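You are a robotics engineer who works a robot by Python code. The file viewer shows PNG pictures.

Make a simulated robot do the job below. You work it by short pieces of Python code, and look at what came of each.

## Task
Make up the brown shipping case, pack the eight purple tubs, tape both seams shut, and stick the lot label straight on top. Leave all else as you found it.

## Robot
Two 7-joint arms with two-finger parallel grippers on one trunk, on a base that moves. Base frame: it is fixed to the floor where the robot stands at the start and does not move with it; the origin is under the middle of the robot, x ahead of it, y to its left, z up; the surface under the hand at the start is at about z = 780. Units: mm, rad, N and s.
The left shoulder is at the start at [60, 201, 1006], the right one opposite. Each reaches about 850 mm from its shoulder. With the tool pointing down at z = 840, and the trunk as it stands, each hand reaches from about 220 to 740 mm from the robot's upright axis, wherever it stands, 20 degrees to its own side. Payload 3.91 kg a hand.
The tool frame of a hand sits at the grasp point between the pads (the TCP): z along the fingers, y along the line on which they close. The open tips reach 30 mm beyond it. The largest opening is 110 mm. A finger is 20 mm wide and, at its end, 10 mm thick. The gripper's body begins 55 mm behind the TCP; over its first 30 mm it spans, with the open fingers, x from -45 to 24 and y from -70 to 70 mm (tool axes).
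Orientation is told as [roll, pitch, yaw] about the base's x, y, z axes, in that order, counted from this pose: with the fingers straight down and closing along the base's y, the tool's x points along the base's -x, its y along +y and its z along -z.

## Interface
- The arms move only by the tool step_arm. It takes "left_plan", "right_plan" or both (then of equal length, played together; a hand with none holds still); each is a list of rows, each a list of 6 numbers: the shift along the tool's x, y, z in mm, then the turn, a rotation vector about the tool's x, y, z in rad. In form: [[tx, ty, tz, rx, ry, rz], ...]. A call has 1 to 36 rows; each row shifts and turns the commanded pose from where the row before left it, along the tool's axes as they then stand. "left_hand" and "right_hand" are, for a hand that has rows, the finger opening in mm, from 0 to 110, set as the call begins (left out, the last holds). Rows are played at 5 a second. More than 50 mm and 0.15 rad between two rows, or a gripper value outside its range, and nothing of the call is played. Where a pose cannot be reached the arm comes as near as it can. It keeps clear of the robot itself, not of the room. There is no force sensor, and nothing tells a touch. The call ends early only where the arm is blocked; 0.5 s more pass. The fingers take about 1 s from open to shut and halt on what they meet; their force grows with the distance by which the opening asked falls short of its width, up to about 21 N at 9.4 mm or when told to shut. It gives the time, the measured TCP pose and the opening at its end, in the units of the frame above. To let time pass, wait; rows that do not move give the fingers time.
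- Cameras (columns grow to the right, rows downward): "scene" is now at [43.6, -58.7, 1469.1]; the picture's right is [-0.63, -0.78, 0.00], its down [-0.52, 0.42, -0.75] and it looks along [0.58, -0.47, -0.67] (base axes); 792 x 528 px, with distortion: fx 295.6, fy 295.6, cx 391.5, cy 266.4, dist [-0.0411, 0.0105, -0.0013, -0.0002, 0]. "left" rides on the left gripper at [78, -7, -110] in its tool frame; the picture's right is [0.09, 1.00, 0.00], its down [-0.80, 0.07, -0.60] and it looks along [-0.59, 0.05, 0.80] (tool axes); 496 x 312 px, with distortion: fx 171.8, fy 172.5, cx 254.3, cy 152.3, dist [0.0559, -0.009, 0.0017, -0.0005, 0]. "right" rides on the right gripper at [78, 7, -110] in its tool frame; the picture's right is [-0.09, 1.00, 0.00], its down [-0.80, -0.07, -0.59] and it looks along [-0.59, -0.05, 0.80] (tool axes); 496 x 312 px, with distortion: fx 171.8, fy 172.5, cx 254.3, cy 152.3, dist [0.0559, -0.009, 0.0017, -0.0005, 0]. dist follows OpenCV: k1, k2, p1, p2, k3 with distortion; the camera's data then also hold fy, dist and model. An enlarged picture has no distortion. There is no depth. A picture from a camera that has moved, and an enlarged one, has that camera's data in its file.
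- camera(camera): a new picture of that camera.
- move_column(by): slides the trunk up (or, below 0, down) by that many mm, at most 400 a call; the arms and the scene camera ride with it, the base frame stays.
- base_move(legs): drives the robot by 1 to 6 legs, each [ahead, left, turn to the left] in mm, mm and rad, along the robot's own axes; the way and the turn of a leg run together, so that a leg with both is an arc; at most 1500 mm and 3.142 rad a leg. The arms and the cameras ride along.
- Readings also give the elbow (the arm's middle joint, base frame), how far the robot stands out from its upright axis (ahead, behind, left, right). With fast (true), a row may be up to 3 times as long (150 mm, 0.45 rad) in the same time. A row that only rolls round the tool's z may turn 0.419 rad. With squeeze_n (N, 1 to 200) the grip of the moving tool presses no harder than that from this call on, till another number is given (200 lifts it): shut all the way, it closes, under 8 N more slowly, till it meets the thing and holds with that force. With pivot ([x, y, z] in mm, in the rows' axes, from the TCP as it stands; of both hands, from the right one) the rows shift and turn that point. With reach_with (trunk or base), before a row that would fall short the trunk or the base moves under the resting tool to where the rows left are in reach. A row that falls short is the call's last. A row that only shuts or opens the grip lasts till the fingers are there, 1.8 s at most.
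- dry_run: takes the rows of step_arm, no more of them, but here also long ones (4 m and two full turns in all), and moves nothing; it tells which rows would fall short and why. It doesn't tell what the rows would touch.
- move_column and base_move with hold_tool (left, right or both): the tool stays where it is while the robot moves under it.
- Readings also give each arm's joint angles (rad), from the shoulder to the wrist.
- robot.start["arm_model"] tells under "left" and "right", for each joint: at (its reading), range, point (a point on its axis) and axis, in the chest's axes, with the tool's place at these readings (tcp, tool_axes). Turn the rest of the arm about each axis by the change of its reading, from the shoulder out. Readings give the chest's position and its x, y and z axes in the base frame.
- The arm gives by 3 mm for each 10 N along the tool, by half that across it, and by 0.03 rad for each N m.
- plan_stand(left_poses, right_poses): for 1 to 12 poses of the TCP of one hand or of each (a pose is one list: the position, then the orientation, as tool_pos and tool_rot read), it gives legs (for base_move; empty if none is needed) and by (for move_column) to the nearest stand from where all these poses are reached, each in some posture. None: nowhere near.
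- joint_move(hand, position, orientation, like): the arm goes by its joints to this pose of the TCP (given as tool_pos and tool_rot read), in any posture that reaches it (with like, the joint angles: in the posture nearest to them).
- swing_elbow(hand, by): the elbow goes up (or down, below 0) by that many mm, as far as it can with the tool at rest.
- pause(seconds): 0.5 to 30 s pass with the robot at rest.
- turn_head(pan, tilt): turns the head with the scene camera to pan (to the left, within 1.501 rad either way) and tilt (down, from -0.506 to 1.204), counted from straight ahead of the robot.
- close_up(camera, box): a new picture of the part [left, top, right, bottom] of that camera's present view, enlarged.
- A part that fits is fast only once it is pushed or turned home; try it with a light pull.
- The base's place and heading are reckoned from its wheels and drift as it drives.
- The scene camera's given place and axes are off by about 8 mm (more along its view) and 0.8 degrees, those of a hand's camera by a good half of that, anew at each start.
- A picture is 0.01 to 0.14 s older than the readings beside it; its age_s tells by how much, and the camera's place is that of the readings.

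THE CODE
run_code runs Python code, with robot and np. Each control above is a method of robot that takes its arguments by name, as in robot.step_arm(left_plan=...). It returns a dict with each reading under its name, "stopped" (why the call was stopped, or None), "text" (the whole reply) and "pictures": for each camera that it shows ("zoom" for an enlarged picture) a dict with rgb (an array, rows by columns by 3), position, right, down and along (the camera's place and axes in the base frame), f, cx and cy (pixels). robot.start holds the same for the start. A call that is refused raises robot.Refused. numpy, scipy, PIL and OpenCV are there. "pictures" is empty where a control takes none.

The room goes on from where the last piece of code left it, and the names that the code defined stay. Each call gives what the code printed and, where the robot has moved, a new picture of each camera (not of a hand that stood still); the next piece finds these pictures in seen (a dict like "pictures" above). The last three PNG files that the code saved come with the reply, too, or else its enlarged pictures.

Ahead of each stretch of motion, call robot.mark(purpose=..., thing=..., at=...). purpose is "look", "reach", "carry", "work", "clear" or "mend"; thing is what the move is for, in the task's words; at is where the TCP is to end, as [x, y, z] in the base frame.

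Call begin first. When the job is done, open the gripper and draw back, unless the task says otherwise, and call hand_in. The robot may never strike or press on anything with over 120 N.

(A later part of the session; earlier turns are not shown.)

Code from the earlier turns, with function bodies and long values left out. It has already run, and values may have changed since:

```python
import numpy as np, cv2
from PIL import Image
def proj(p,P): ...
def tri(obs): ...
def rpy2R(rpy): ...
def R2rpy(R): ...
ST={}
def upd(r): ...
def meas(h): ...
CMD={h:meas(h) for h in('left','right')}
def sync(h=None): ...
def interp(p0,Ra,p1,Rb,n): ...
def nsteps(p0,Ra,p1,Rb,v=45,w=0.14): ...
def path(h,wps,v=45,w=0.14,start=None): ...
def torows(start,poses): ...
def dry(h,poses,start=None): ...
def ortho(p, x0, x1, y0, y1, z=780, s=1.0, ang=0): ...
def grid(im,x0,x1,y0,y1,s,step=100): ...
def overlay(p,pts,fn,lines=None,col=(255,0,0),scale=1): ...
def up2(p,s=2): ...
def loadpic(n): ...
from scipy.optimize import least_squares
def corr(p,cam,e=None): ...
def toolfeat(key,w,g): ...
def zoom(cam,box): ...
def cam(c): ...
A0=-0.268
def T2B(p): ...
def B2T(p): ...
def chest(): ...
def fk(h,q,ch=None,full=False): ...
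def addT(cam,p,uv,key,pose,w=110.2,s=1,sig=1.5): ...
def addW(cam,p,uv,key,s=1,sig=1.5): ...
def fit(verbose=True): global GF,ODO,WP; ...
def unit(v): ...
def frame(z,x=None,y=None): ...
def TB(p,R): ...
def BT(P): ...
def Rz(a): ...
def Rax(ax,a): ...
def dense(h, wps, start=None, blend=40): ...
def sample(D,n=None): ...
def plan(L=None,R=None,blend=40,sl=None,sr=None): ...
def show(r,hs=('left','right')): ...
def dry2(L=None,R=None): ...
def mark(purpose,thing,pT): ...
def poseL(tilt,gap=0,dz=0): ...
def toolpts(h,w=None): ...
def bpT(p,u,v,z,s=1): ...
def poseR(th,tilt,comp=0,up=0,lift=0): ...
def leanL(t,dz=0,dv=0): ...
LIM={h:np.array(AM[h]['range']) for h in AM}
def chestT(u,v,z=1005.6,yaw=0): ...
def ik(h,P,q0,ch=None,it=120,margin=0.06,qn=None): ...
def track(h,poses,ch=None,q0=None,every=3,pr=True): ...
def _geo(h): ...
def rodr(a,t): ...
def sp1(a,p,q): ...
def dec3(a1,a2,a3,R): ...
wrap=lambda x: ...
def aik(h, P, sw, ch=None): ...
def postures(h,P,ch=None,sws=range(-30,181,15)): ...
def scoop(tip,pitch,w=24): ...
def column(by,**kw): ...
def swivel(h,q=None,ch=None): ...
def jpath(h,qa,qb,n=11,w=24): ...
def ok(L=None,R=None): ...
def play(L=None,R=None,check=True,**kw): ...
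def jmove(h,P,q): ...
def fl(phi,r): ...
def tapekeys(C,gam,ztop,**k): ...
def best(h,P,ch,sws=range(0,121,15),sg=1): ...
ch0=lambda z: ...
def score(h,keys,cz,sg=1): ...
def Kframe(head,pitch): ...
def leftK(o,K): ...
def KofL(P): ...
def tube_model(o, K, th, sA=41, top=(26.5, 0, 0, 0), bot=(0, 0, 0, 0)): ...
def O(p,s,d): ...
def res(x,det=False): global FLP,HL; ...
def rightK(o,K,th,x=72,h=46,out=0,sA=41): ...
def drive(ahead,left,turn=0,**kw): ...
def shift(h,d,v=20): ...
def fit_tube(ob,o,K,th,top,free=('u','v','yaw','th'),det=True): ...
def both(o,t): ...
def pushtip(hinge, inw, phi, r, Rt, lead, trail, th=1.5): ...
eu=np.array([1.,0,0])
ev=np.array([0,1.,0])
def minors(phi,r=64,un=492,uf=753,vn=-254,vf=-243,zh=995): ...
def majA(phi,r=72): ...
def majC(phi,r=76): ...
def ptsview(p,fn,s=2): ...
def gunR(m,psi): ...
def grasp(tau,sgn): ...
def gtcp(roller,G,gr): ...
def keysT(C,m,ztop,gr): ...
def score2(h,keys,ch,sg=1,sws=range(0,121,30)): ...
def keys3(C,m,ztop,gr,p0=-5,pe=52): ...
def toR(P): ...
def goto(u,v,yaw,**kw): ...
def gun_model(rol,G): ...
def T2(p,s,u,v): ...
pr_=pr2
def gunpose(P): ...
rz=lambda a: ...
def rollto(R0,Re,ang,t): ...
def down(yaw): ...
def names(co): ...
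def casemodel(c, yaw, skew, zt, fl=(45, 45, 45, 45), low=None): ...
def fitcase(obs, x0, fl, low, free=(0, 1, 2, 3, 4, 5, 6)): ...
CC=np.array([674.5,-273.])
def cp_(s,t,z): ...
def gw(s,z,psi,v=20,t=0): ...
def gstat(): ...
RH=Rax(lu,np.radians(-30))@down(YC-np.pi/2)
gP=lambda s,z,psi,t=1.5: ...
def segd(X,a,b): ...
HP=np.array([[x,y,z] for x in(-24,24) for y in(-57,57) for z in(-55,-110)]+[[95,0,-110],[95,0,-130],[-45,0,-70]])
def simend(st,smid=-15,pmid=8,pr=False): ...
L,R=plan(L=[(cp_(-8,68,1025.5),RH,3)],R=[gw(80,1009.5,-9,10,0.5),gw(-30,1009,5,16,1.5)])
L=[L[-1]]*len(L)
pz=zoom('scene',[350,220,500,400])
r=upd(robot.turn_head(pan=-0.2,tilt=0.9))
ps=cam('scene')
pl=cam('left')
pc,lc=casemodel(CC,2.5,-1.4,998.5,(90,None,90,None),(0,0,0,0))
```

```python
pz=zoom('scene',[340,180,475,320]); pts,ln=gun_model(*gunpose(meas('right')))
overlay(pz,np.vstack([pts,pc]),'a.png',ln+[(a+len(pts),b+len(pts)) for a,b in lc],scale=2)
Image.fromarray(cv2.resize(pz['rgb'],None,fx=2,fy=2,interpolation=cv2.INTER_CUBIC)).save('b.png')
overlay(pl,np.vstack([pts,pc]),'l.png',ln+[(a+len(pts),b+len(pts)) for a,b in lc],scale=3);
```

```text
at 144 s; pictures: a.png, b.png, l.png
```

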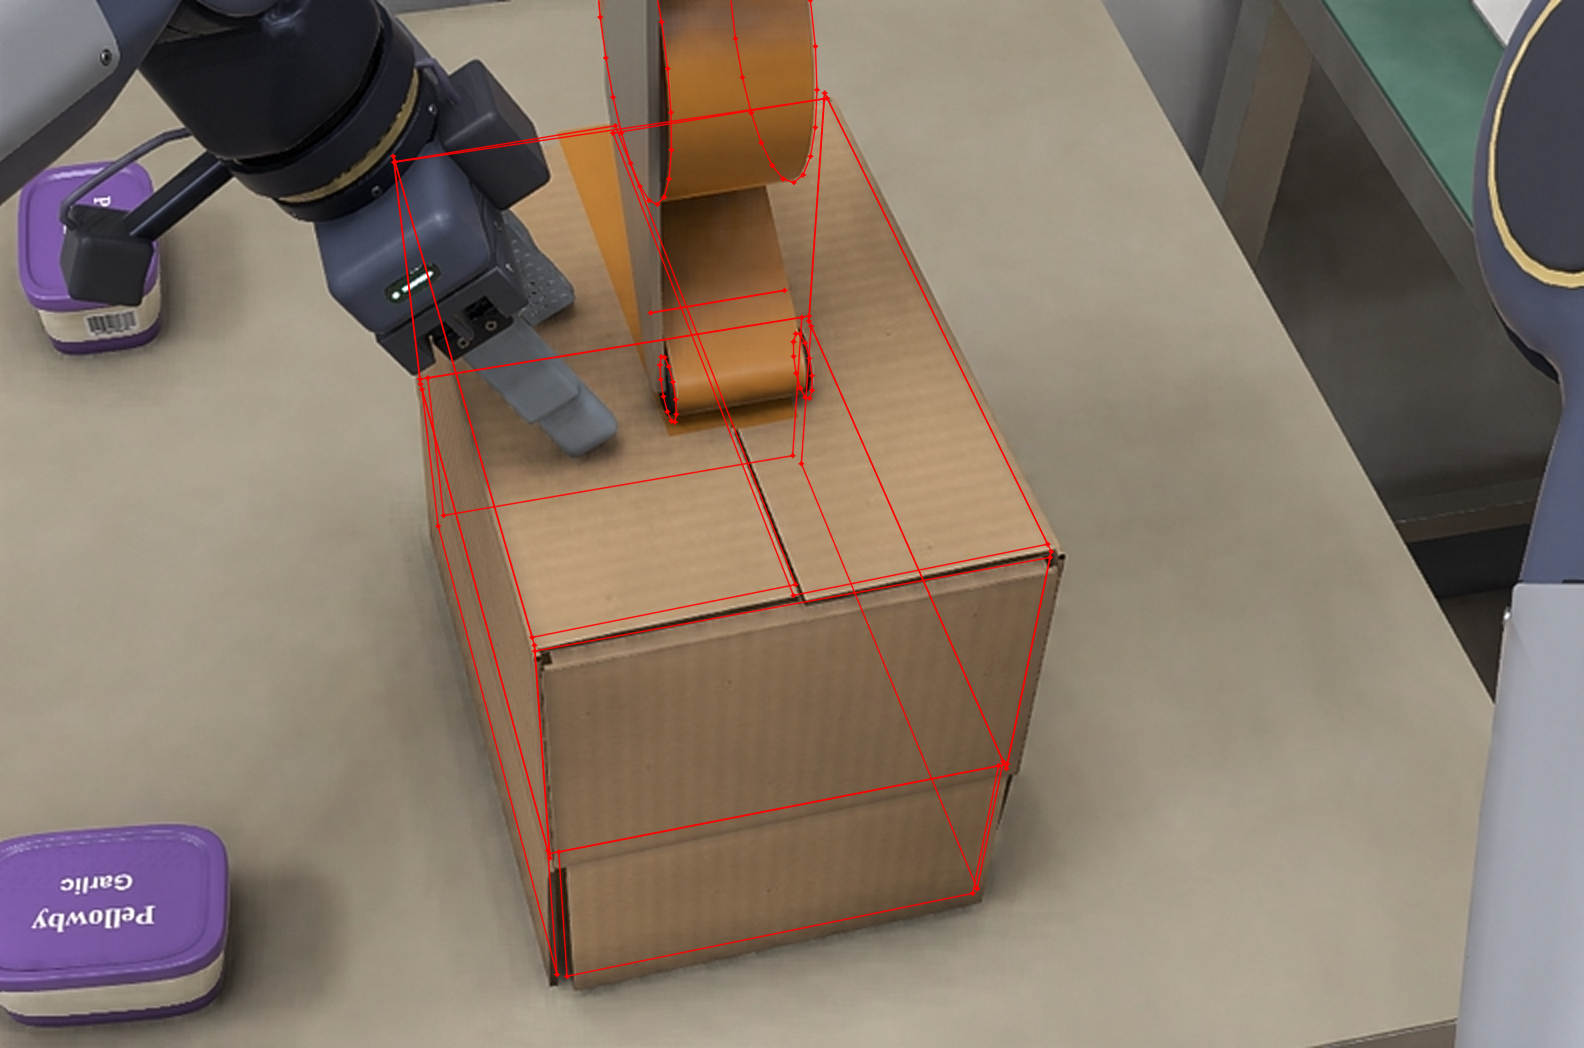

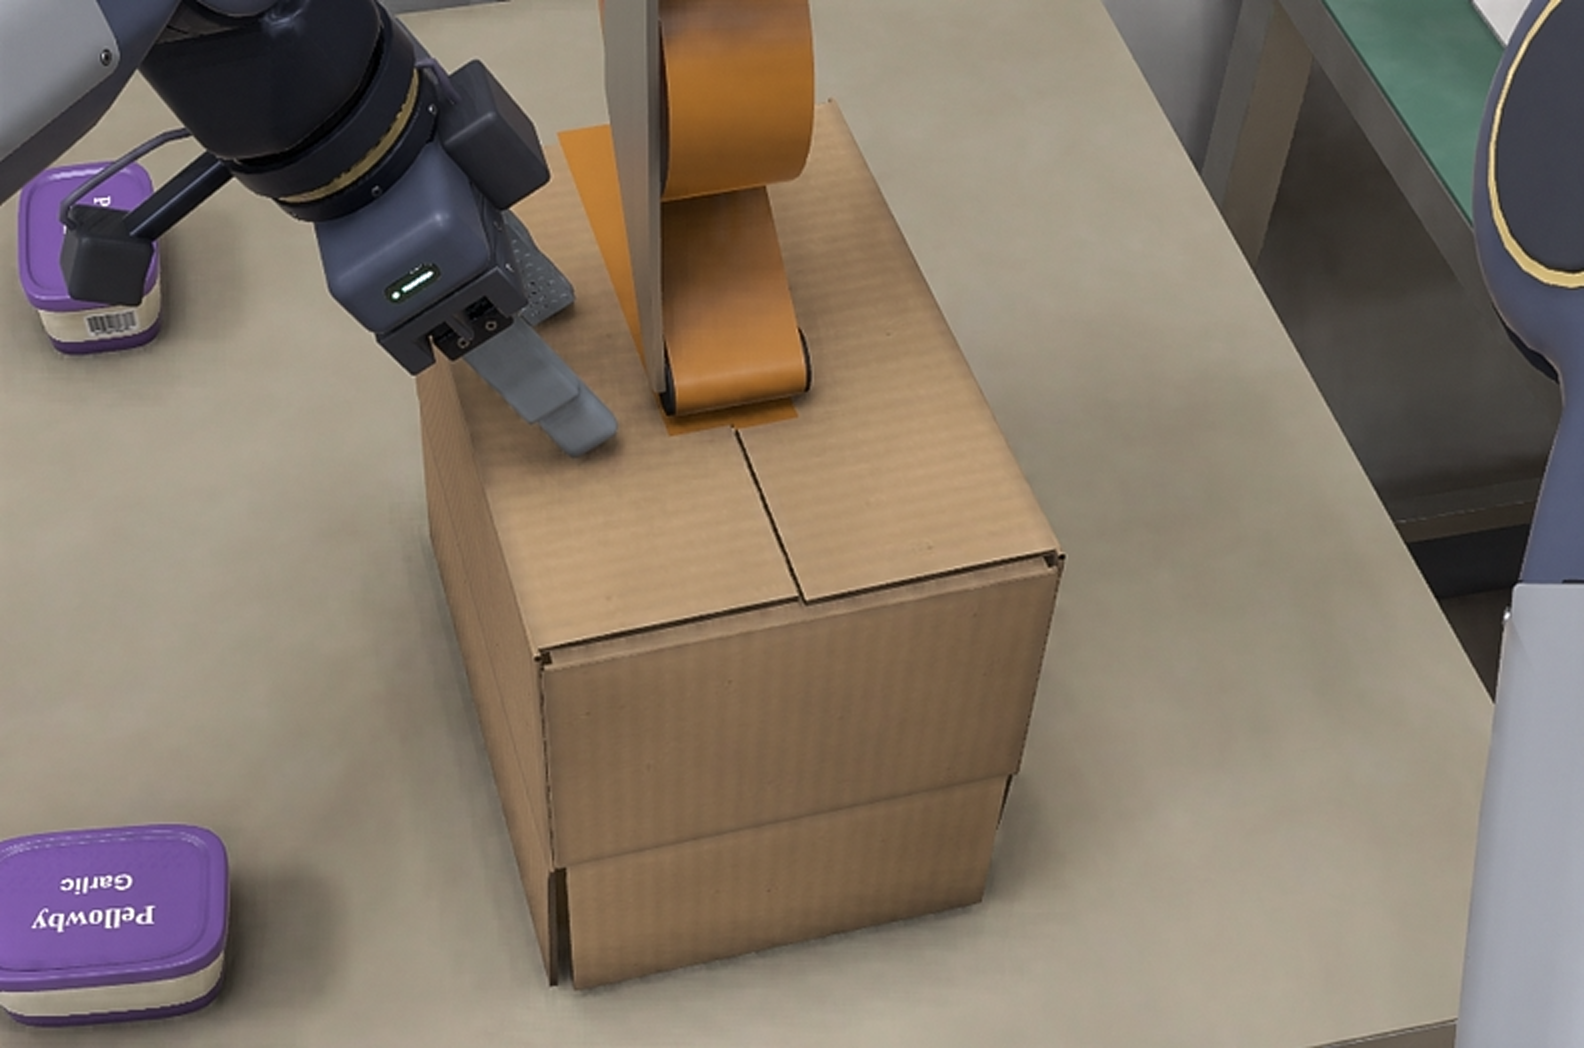

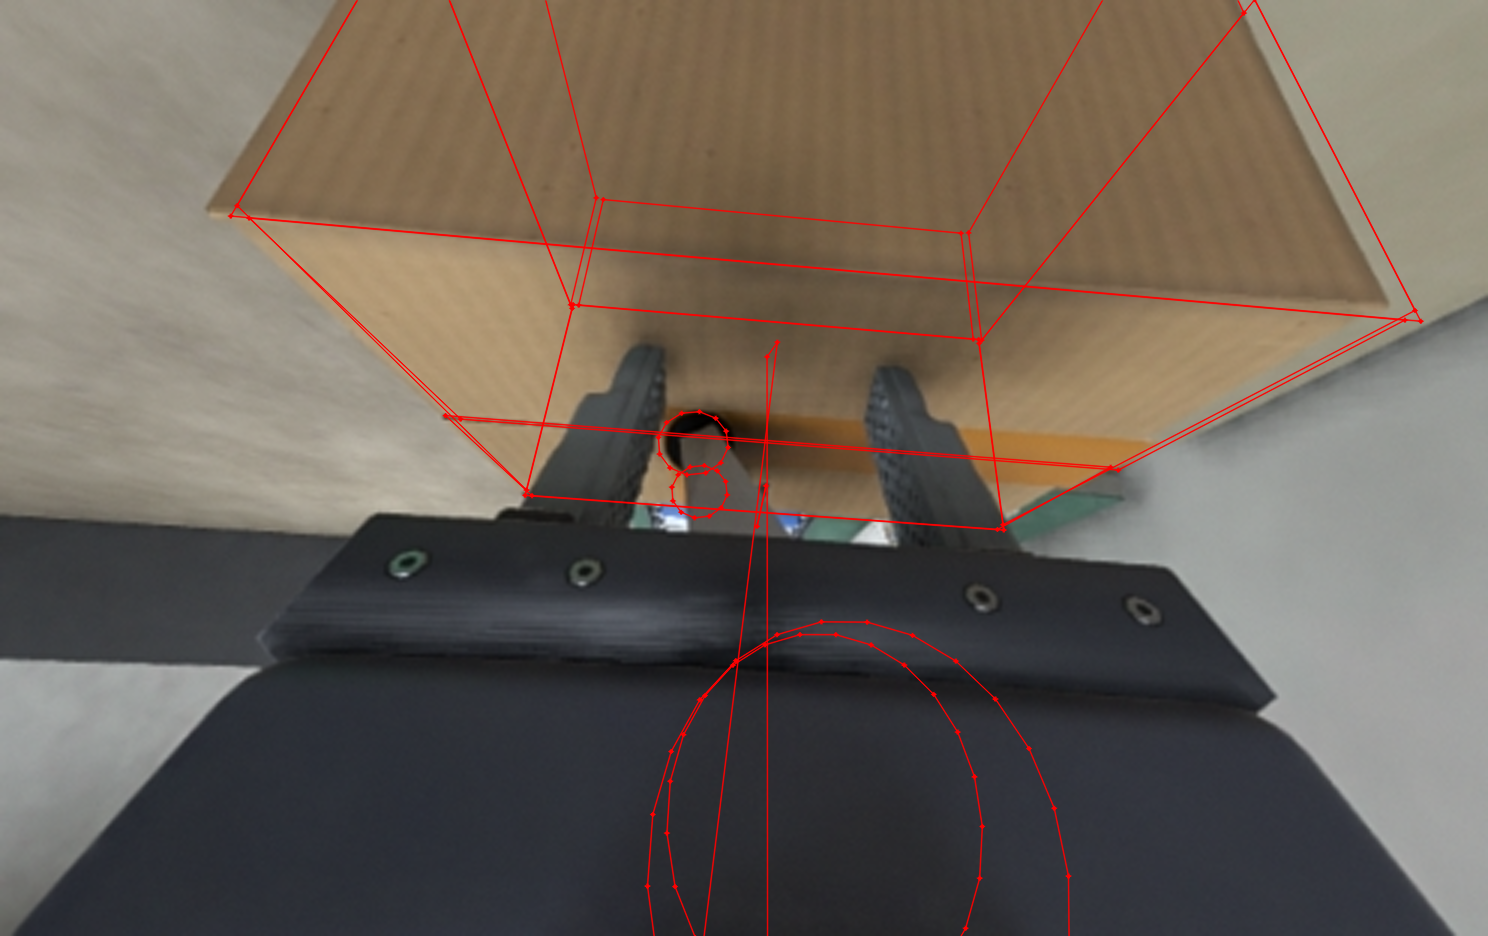

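```python
obs=[(pz,2,i,uv) for i,uv in[(0,(540,655)),(21,(1060,553)),(20,(831,101)),(38,(575,991)),(39,(982,901))]]+[(pl,3,0,(216,211)),(pl,3,1,(1382,302))]
xc,_=fitcase(obs,(670,-274,2.5,-1.4,998.5,90,90),(90,None,90,None),(0,0,0,0),free=(0,1,2,3,4))
GB=34.5; GR=grasp(42,1)
CC=xc[:2].copy(); YC=np.radians(xc[2]); lu=Rz(YC)@eu; lv=Rz(YC)@ev
sync('left'); sync('right'); gstat()
```

```text
[[2.1, 2.9], [-0.6, 3.8], [-0.7, -0.0], [-0.0, -1.0], [-1.6, -0.2], [0.1, 0.4], [0.1, 4.2]]
[ 670.4 -275.1    2.6   -0.7  996.    90.    90. ]
roller s,t,z [ -29.2   -3.1 1010.4] cmd [ -29.2   -3.1 1010.4] w 21.9
at 144 s; pictures: none, as the robot has not moved
```

```python
wr=[gw(-34,1008,5,4,-2),gw(-70,1008,9,14,-0.5),gw(-122,1008,17,14)]
for a_,ps_ in[(20,21),(45,26),(70,31),(90,36)]:
    a_=np.radians(a_); wr.append(gw(-126-14*np.sin(a_),994+14*np.cos(a_),ps_,22))
wr+=[gw(-140,975,49,24),gw(-140,938,55,14)]
L,R=plan(R=wr,blend=1); print(len(R))
Lp=TB(*shift('left',[0,0,-4])[:2]); L=[Lp]*len(R)
for P in R:
    r_,G=gunpose(P); f=lambda r:np.round([(r-np.r_[CC,0])@lu,r[2]],1); print(f(r_),f(r_+G@[-11.9,26.6,0]),end=' | ')
track('right',R,every=6); ok(L,R)
```

```text
23
[ -31.4 1009.3] [  -5.8 1023.2] | [ -34.2 1008. ] [  -8.7 1022.2] | [ -44.2 1007.9] [ -19.1 1022.6] | [ -54.3 1007.9] [ -29.4 1023. ] | [ -64.4 1007.9] [ -39.8 1023.6] | [ -74.  1007.9] [ -49.8 1024. ] | [ -83.1 1007.6] [ -59.3 1024.4] | [ -92.2 1007.5] [ -68.8 1024.9] | [-101.3 1007.5] [ -78.3 1025.5] | [-110.4 1007.7] [ -87.9 1026.1] | [-119.6 1007.9] [ -97.5 1026.9] | [-128.3 1007.3] [-107.4 1027.5] | [-133.6 1005.2] [-114.1 1026.8] | [-137. 1002.] [-118.9 1024.9] | [-139.2  998.1] [-122.8 1022.2] | [-139.9  994.4] [-125.2 1019.5] | [-139.5  987.6] [-126.6 1013.7] | [-139.4  981.2] [-128.5 1008.3] | [-139.9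  975.8] [-131.1 1003.5] | [-139.9  967. ] [-132.   995.1] | [-139.8  957.2] [-132.7  985.5] | [-139.9  947.6] [-133.6  976. ] | [-140.  938.] [-134.5  966.6] | 0 [ 0.05  0.82 -0.05  0.64  0.53  1.69  1.47] elb [ 345. -402. 1317.] wr [ 654. -438. 1342.] 
6 [ 0.06  0.49 -0.04  1.19  0.53  1.43  1.25] elb [ 257. -422. 1382.] wr [ 565. -440. 1339.] 
12 [ 0.12  0.14 -0.03  1.71  0.61  1.19  0.93] elb [ 145. -431. 1417.] wr [ 442. -445. 1322.] 
18 [ 0.24 -0.06 -0.15  2.25  1.01  0.97  0.02] elb [  78. -421. 1424.] wr [ 314. -451. 1222.] 
22 [ 0.32  0.07 -0.24  2.39  1.21  0.99 -0.48] elb [ 120. -433. 1419.] wr [ 287. -452. 1156.]
at 144 s; pictures: scene
```

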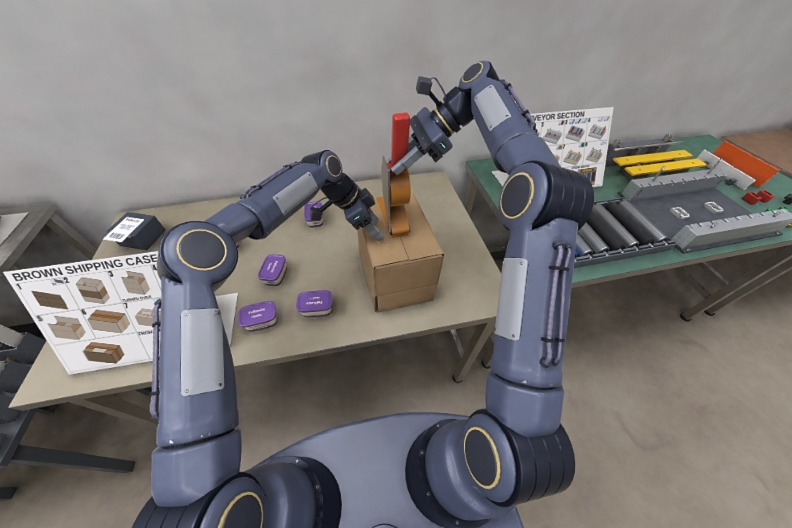

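```python
Rall=R; mark('work','tape on the bottom seam',BT(Rall[-1])[0])
play(L[:11],Rall[:11]); gstat()
pl=cam('left'); pz=zoom('scene',[340,200,475,320])
Image.fromarray(cv2.resize(pl['rgb'],None,fx=2,fy=2,interpolation=cv2.INTER_CUBIC)).save('l.png')
Image.fromarray(pz['rgb']).save('a.png')
```

```text
left T [ 661.5 -208.3 1028.6] z [ 0.02 -0.51 -0.86] x [-0.03  0.86 -0.51] w 59.8 | err [-0.6  1.   2.2] [-0.004, -0.004, -0.003] 
   q [-0.162, 1.194, 0.579, 0.799, -0.414, 1.152, -1.002] elb [ 409.   84. 1237.]
right T [ 529.4 -287.4 1205.6] z [ 0.17  0.75 -0.64] x [-0.25  0.66  0.71] w 21.9 | err [0.5 1.2 1.9] [-0.001, -0.014, -0.003] 
   q [0.075, 0.279, -0.03, 1.492, 0.557, 1.288, 1.11] elb [ 187. -432. 1408.]
t 147.0 stopped None chest [  40.13 -109.9  1105.  ]
roller s,t,z [-116.3    0.8 1010.2] cmd [-119.6   -0.  1007.9] w 21.9
at 147 s; pictures: scene, right, l.png, a.png
```

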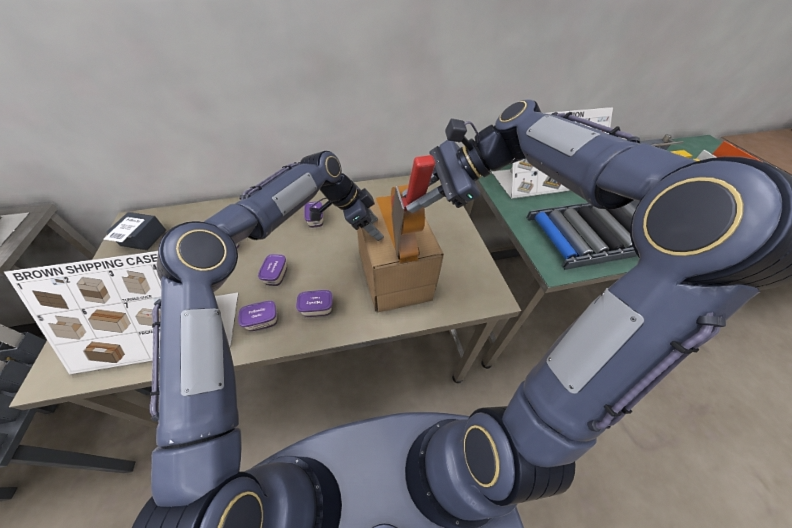

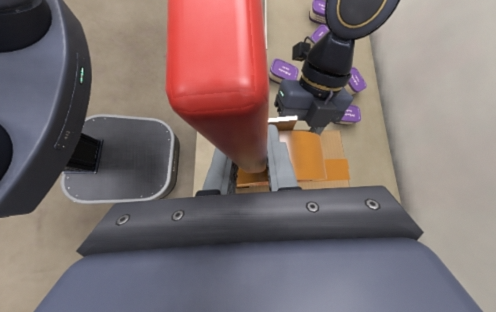

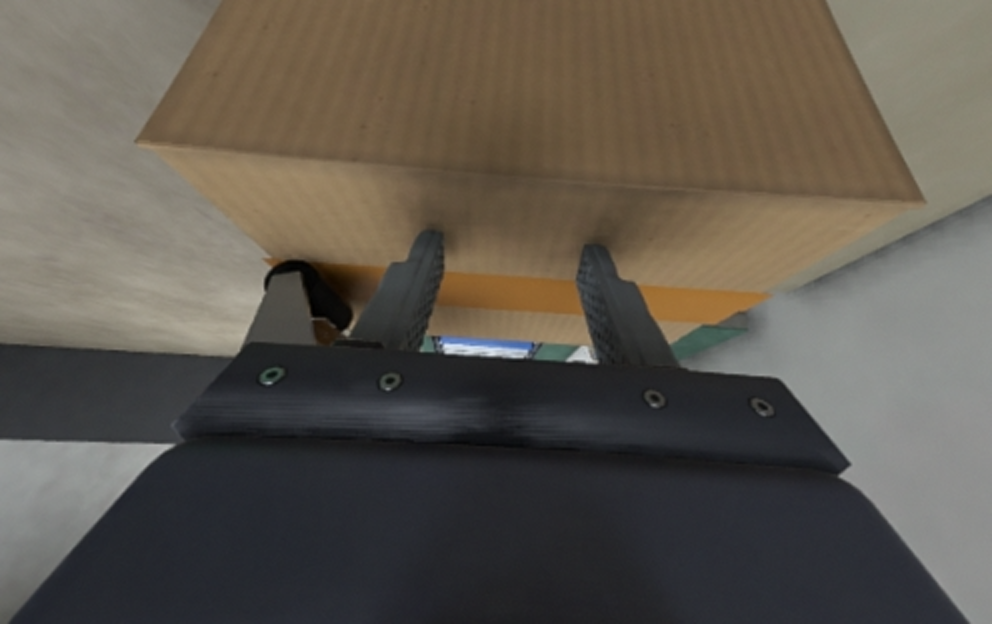

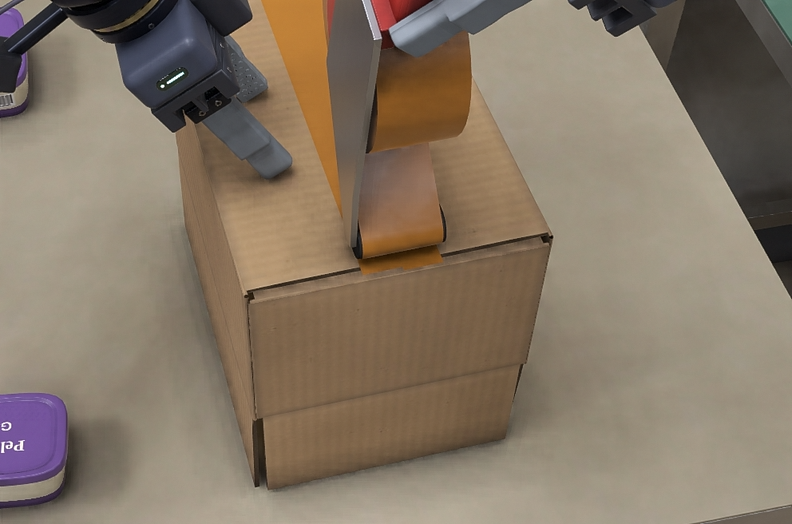

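```python
Lp=TB(*shift('left',[0,0,-2])[:2])
play([Lp]*len(Rall[11:]),Rall[11:]); gstat()
pl=cam('left'); pz=zoom('scene',[340,200,475,340]); pr2=cam('right')
Image.fromarray(cv2.resize(pl['rgb'],None,fx=2,fy=2,interpolation=cv2.INTER_CUBIC)).save('l.png')
Image.fromarray(cv2.resize(pz['rgb'],None,fx=2,fy=2,interpolation=cv2.INTER_CUBIC)).save('a.png')
```

```text
left T [ 661.4 -208.2 1028.5] z [ 0.02 -0.51 -0.86] x [-0.03  0.86 -0.51] w 59.8 | err [-0.6  1.1  4.1] [-0.006, -0.005, -0.003] 
   q [-0.161, 1.196, 0.581, 0.799, -0.412, 1.152, -1.005] elb [ 409.   84. 1237.]
right T [ 392.7 -292.1 1081.5] z [ 0.53  0.77 -0.36] x [-0.66  0.64  0.39] w 33.8 | err [0.8 2.7 4. ] [-0.004, -0.053, 0.007] 
   q [0.309, 0.065, -0.241, 2.402, 1.248, 0.997, -0.555] elb [ 116. -432. 1417.]
t 149.8 stopped None chest [  39.57 -109.74 1105.1 ]
roller s,t,z [-132.     2.7  949.4] cmd [-140.   -0.  938.] w 33.8
at 150 s; pictures: scene, right, l.png, a.png
```

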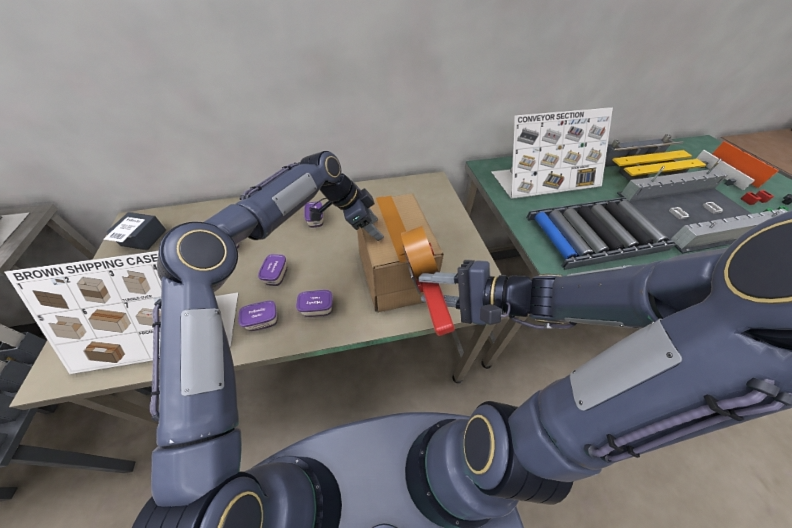

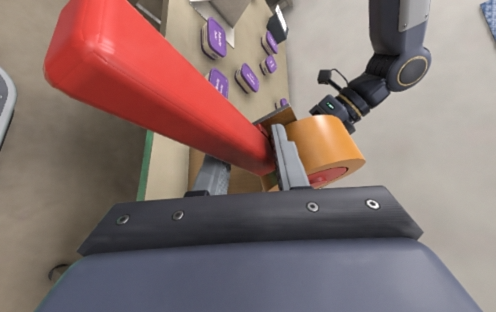

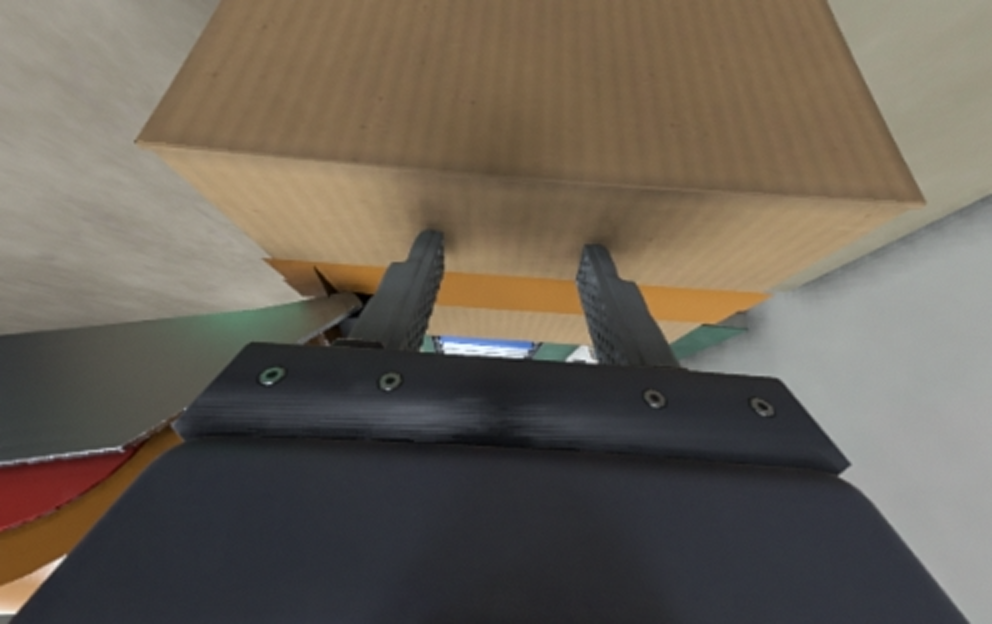

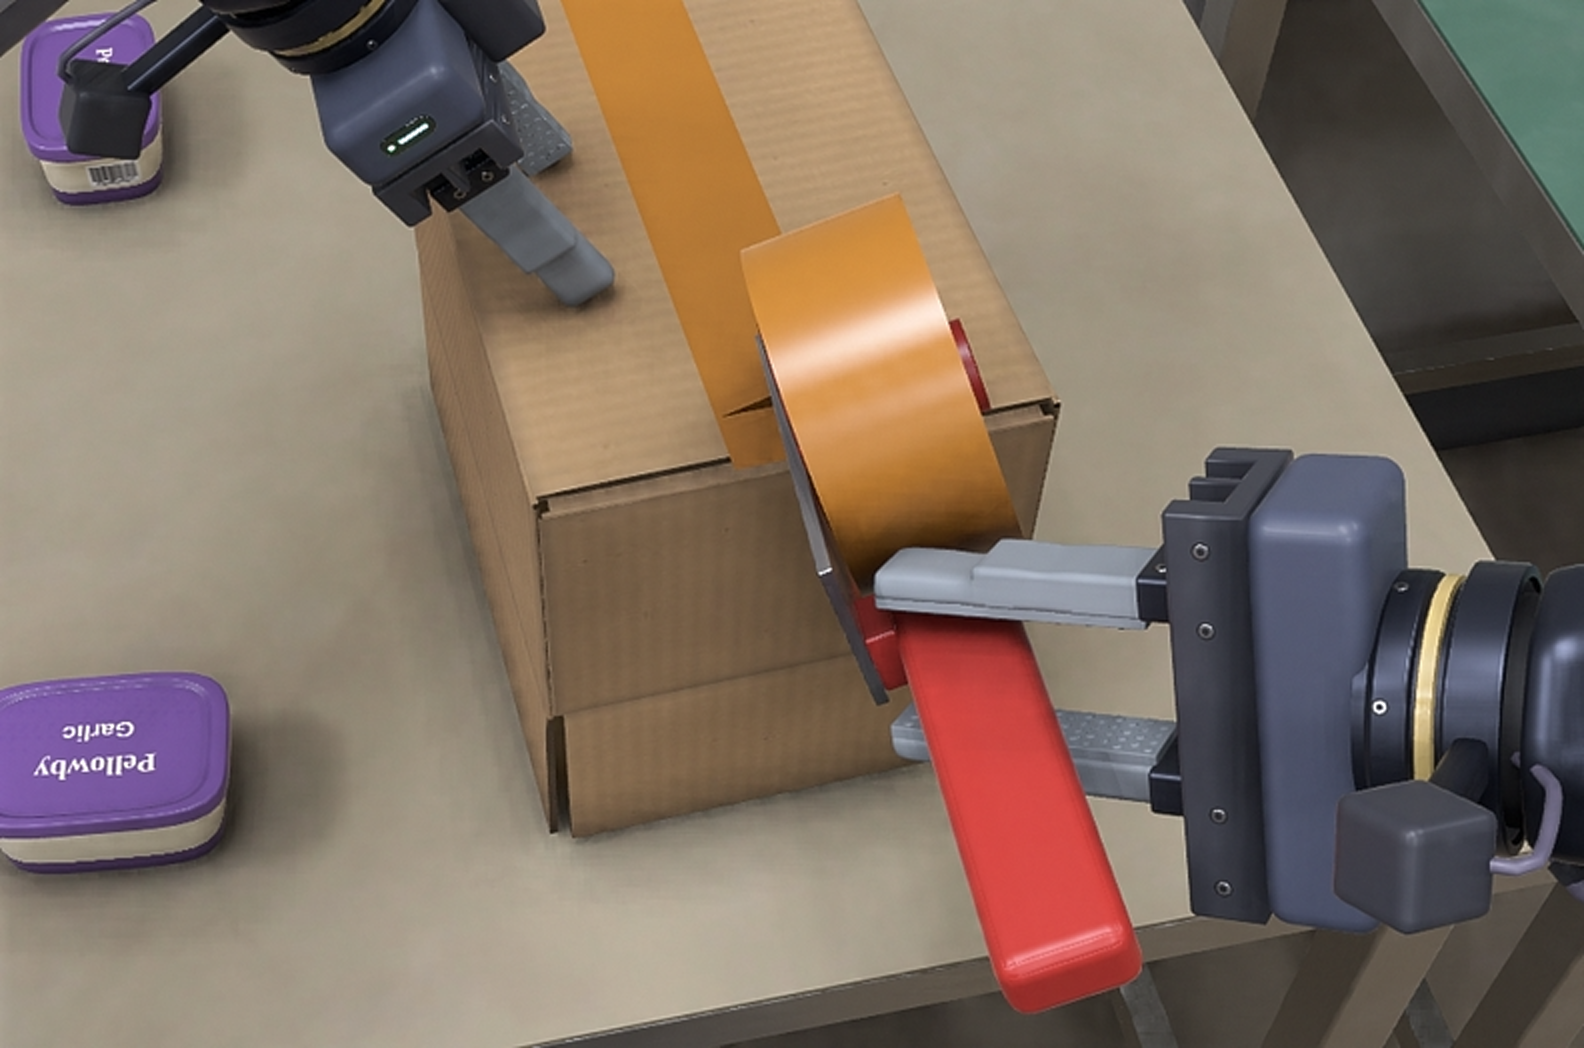

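```python
L,R=plan(R=[gw(-122,978,55,10),gw(-100,1011,53,8)],blend=15)
mark('mend','tape gun',BT(R[-1])[0]); track('right',R,every=4)
play(R=R); gstat()
pl=cam('left'); pz=zoom('scene',[340,170,475,340]); pr2=cam('right')
pts,ln=gun_model(*gunpose(meas('right')))
overlay(pl,pts,'l.png',ln,scale=2); overlay(pz,pts,'a.png',ln,scale=2)
Image.fromarray(np.vstack([cv2.resize(x['rgb'],None,fx=2,fy=2,interpolation=cv2.INTER_CUBIC) for x in(pr_,pr2)])).save('r.png')
```

```text
0 [ 0.29  0.05 -0.23  2.37  1.2   0.98 -0.43] elb [ 113. -431. 1421.] wr [ 290. -452. 1165.] 
4 [ 0.25 -0.01 -0.19  2.29  1.15  0.97 -0.25] elb [  92. -426. 1423.] wr [ 306. -451. 1198.] 
8 [ 0.21 -0.03 -0.15  2.21  1.09  0.96 -0.08] elb [  86. -424. 1424.] wr [ 325. -450. 1225.] 
10 [ 0.2  -0.03 -0.14  2.17  1.06  0.96  0.  ] elb [  85. -424. 1424.] wr [ 334. -450. 1238.] 
right T [ 436.1 -291.9 1153.4] z [ 0.5   0.77 -0.41] x [-0.62  0.64  0.44] w 21.8 | err [-0.7  0.8 -1.9] [-0.005, -0.0, 0.001] 
   q [0.199, -0.045, -0.131, 2.178, 1.058, 0.949, 0.005] elb [  81. -424. 1423.]
t 152.3 stopped None chest [  40.04 -109.92 1105.  ]
roller s,t,z [-100.7    0.3 1009. ] cmd [-100.   -0. 1011.] w 21.8
at 152 s; pictures: scene, right, l.png, a.png, r.png
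```

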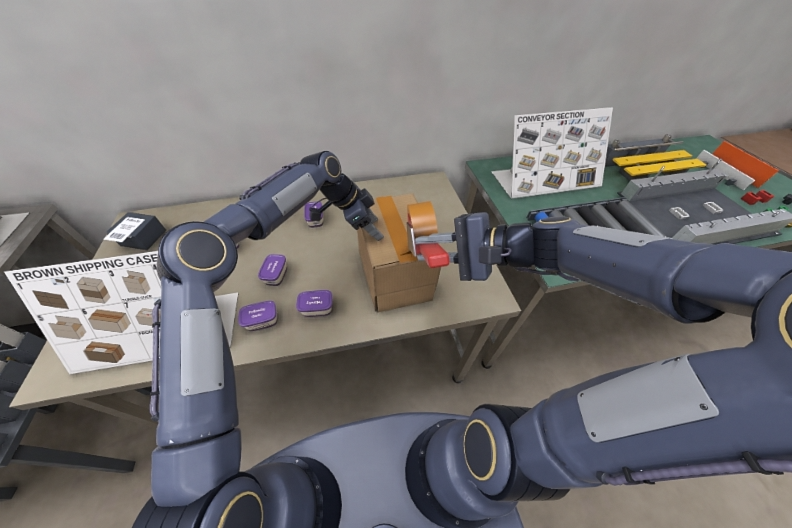

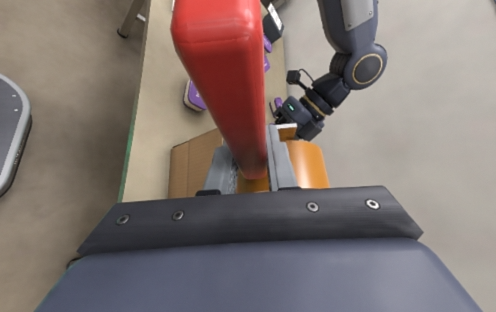

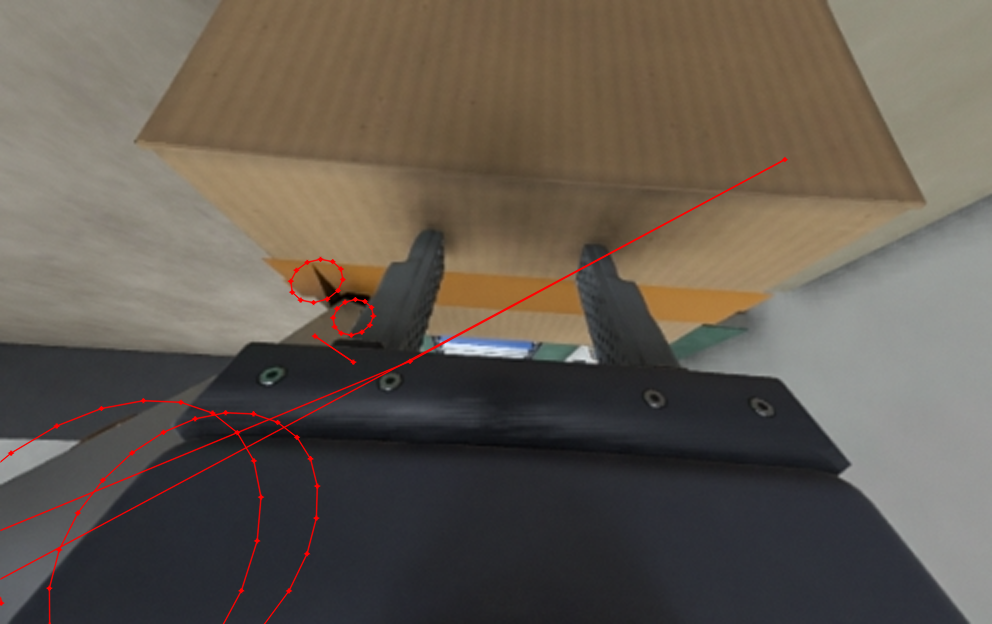

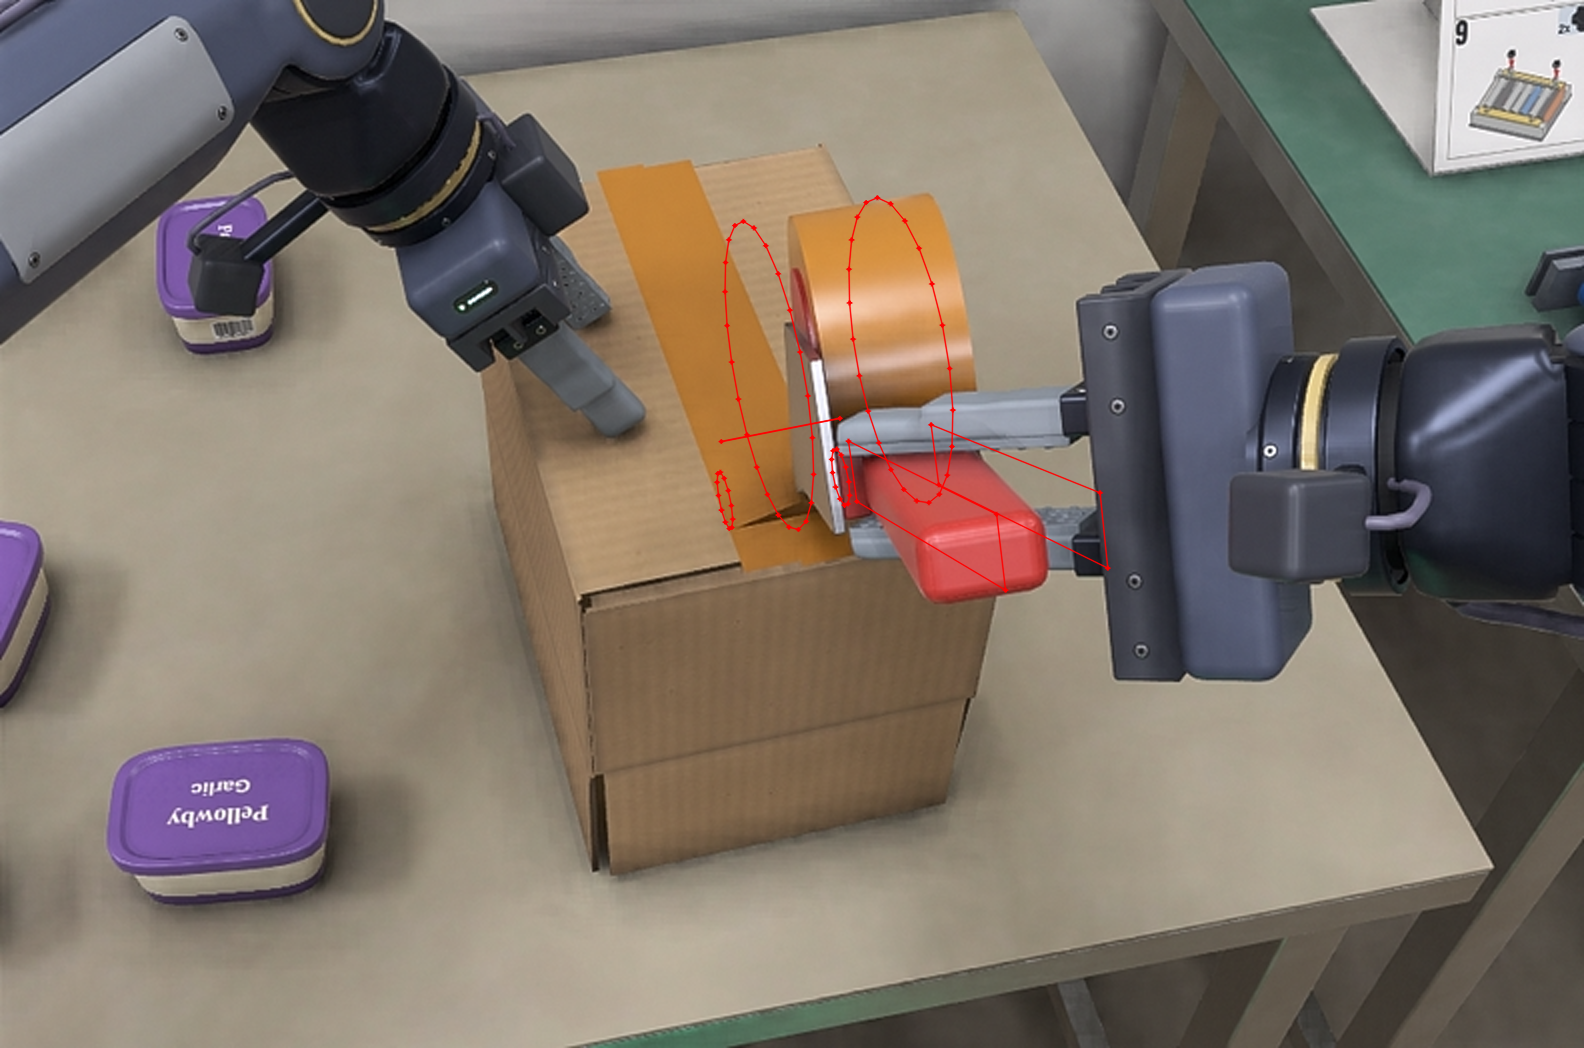

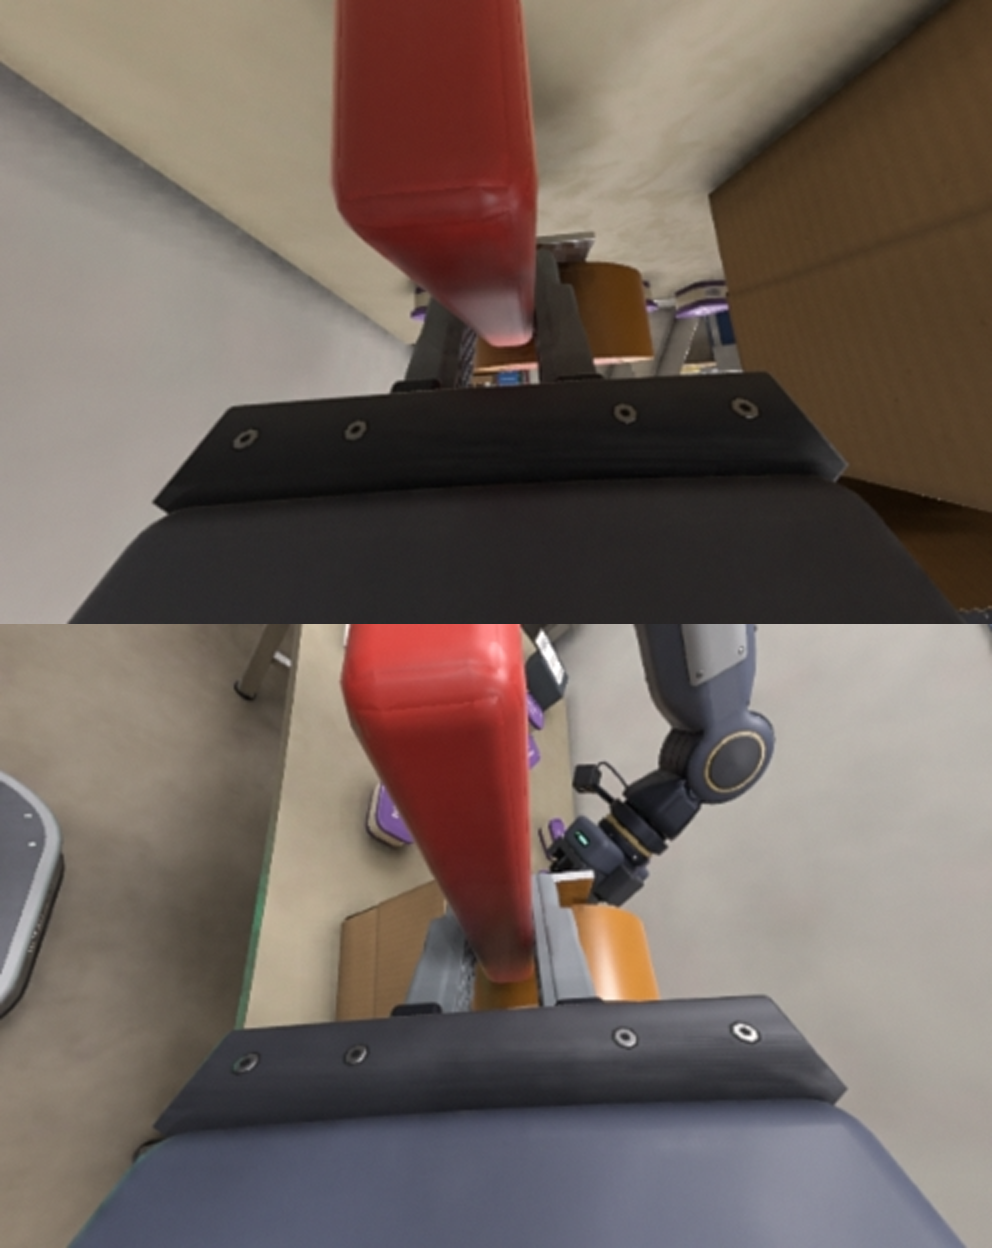

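```python
def grasp2(tau,gh,gn,gb=34.5):
    t=np.radians(tau); return np.array([-gh,gb,gn]),frame([np.sin(t),0,-np.cos(t)],y=[0,1,0])
Pm=meas('right')
def gpts(x,X,P=None):
    gr=grasp2(*x); p,Rm=P or Pm; G=Rm@gr[1].T; return p-G@gr[0]+np.array(X,float)@G.T
t_=np.linspace(0,2*np.pi,181); circ=lambda n:np.c_[-104.5+54*np.cos(t_),62.7+54*np.sin(t_),np.full(181,n)]
S2=lambda uv:(np.array(uv)+.5)/2-.5
def rs(x):
    o=list(proj(pz,gpts(x,[[-293,36.6,0]]))[0]-S2((983,560)))
    for n,uv in((-24,(798,214)),(24,(926,194))):
        U=proj(pz,gpts(x,circ(n))); o+=list(U[U[:,1].argmin()]-S2(uv))
    U=proj(pz,gpts(x,circ(24))); o+=[U[:,0].max()-S2(975)]
    U=proj(pz,gpts(x,circ(-24))); o+=[U[:,0].min()-S2(789)]
    o+=list(proj(pz,gpts(x,[[-179,76,-27]]))[0]-S2((816,361)))
    return np.array(o)
so=least_squares(rs,[31,194,7],loss='soft_l1'); print(so.x,so.fun.round(1))
GR=grasp2(*so.x); gstat(); print(gunpose(Pm)[1])
pts,ln=gun_model(*gunpose(Pm)); overlay(pl,pts[:24],'l.png',ln[:24],scale=3); overlay(pz,pts,'a.png',ln,scale=2); overlay(pr2,pts,'r.png',ln,scale=2);
```

```text
[ 31.09 187.29   7.28] [-0.2 -0.2 -4.6 -0.6  1.2 -1.9  2.8 -1.  -0.   0.2]
roller s,t,z [-107.6  -35.  1014.5] cmd [-107.   -35.3 1016.2] w 21.8
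[[ 0.79  0.6  -0.1 ]
 [-0.16  0.03 -0.99]
 [-0.59  0.8   0.12]]
at 152 s; pictures: l.png, a.png, r.png
```

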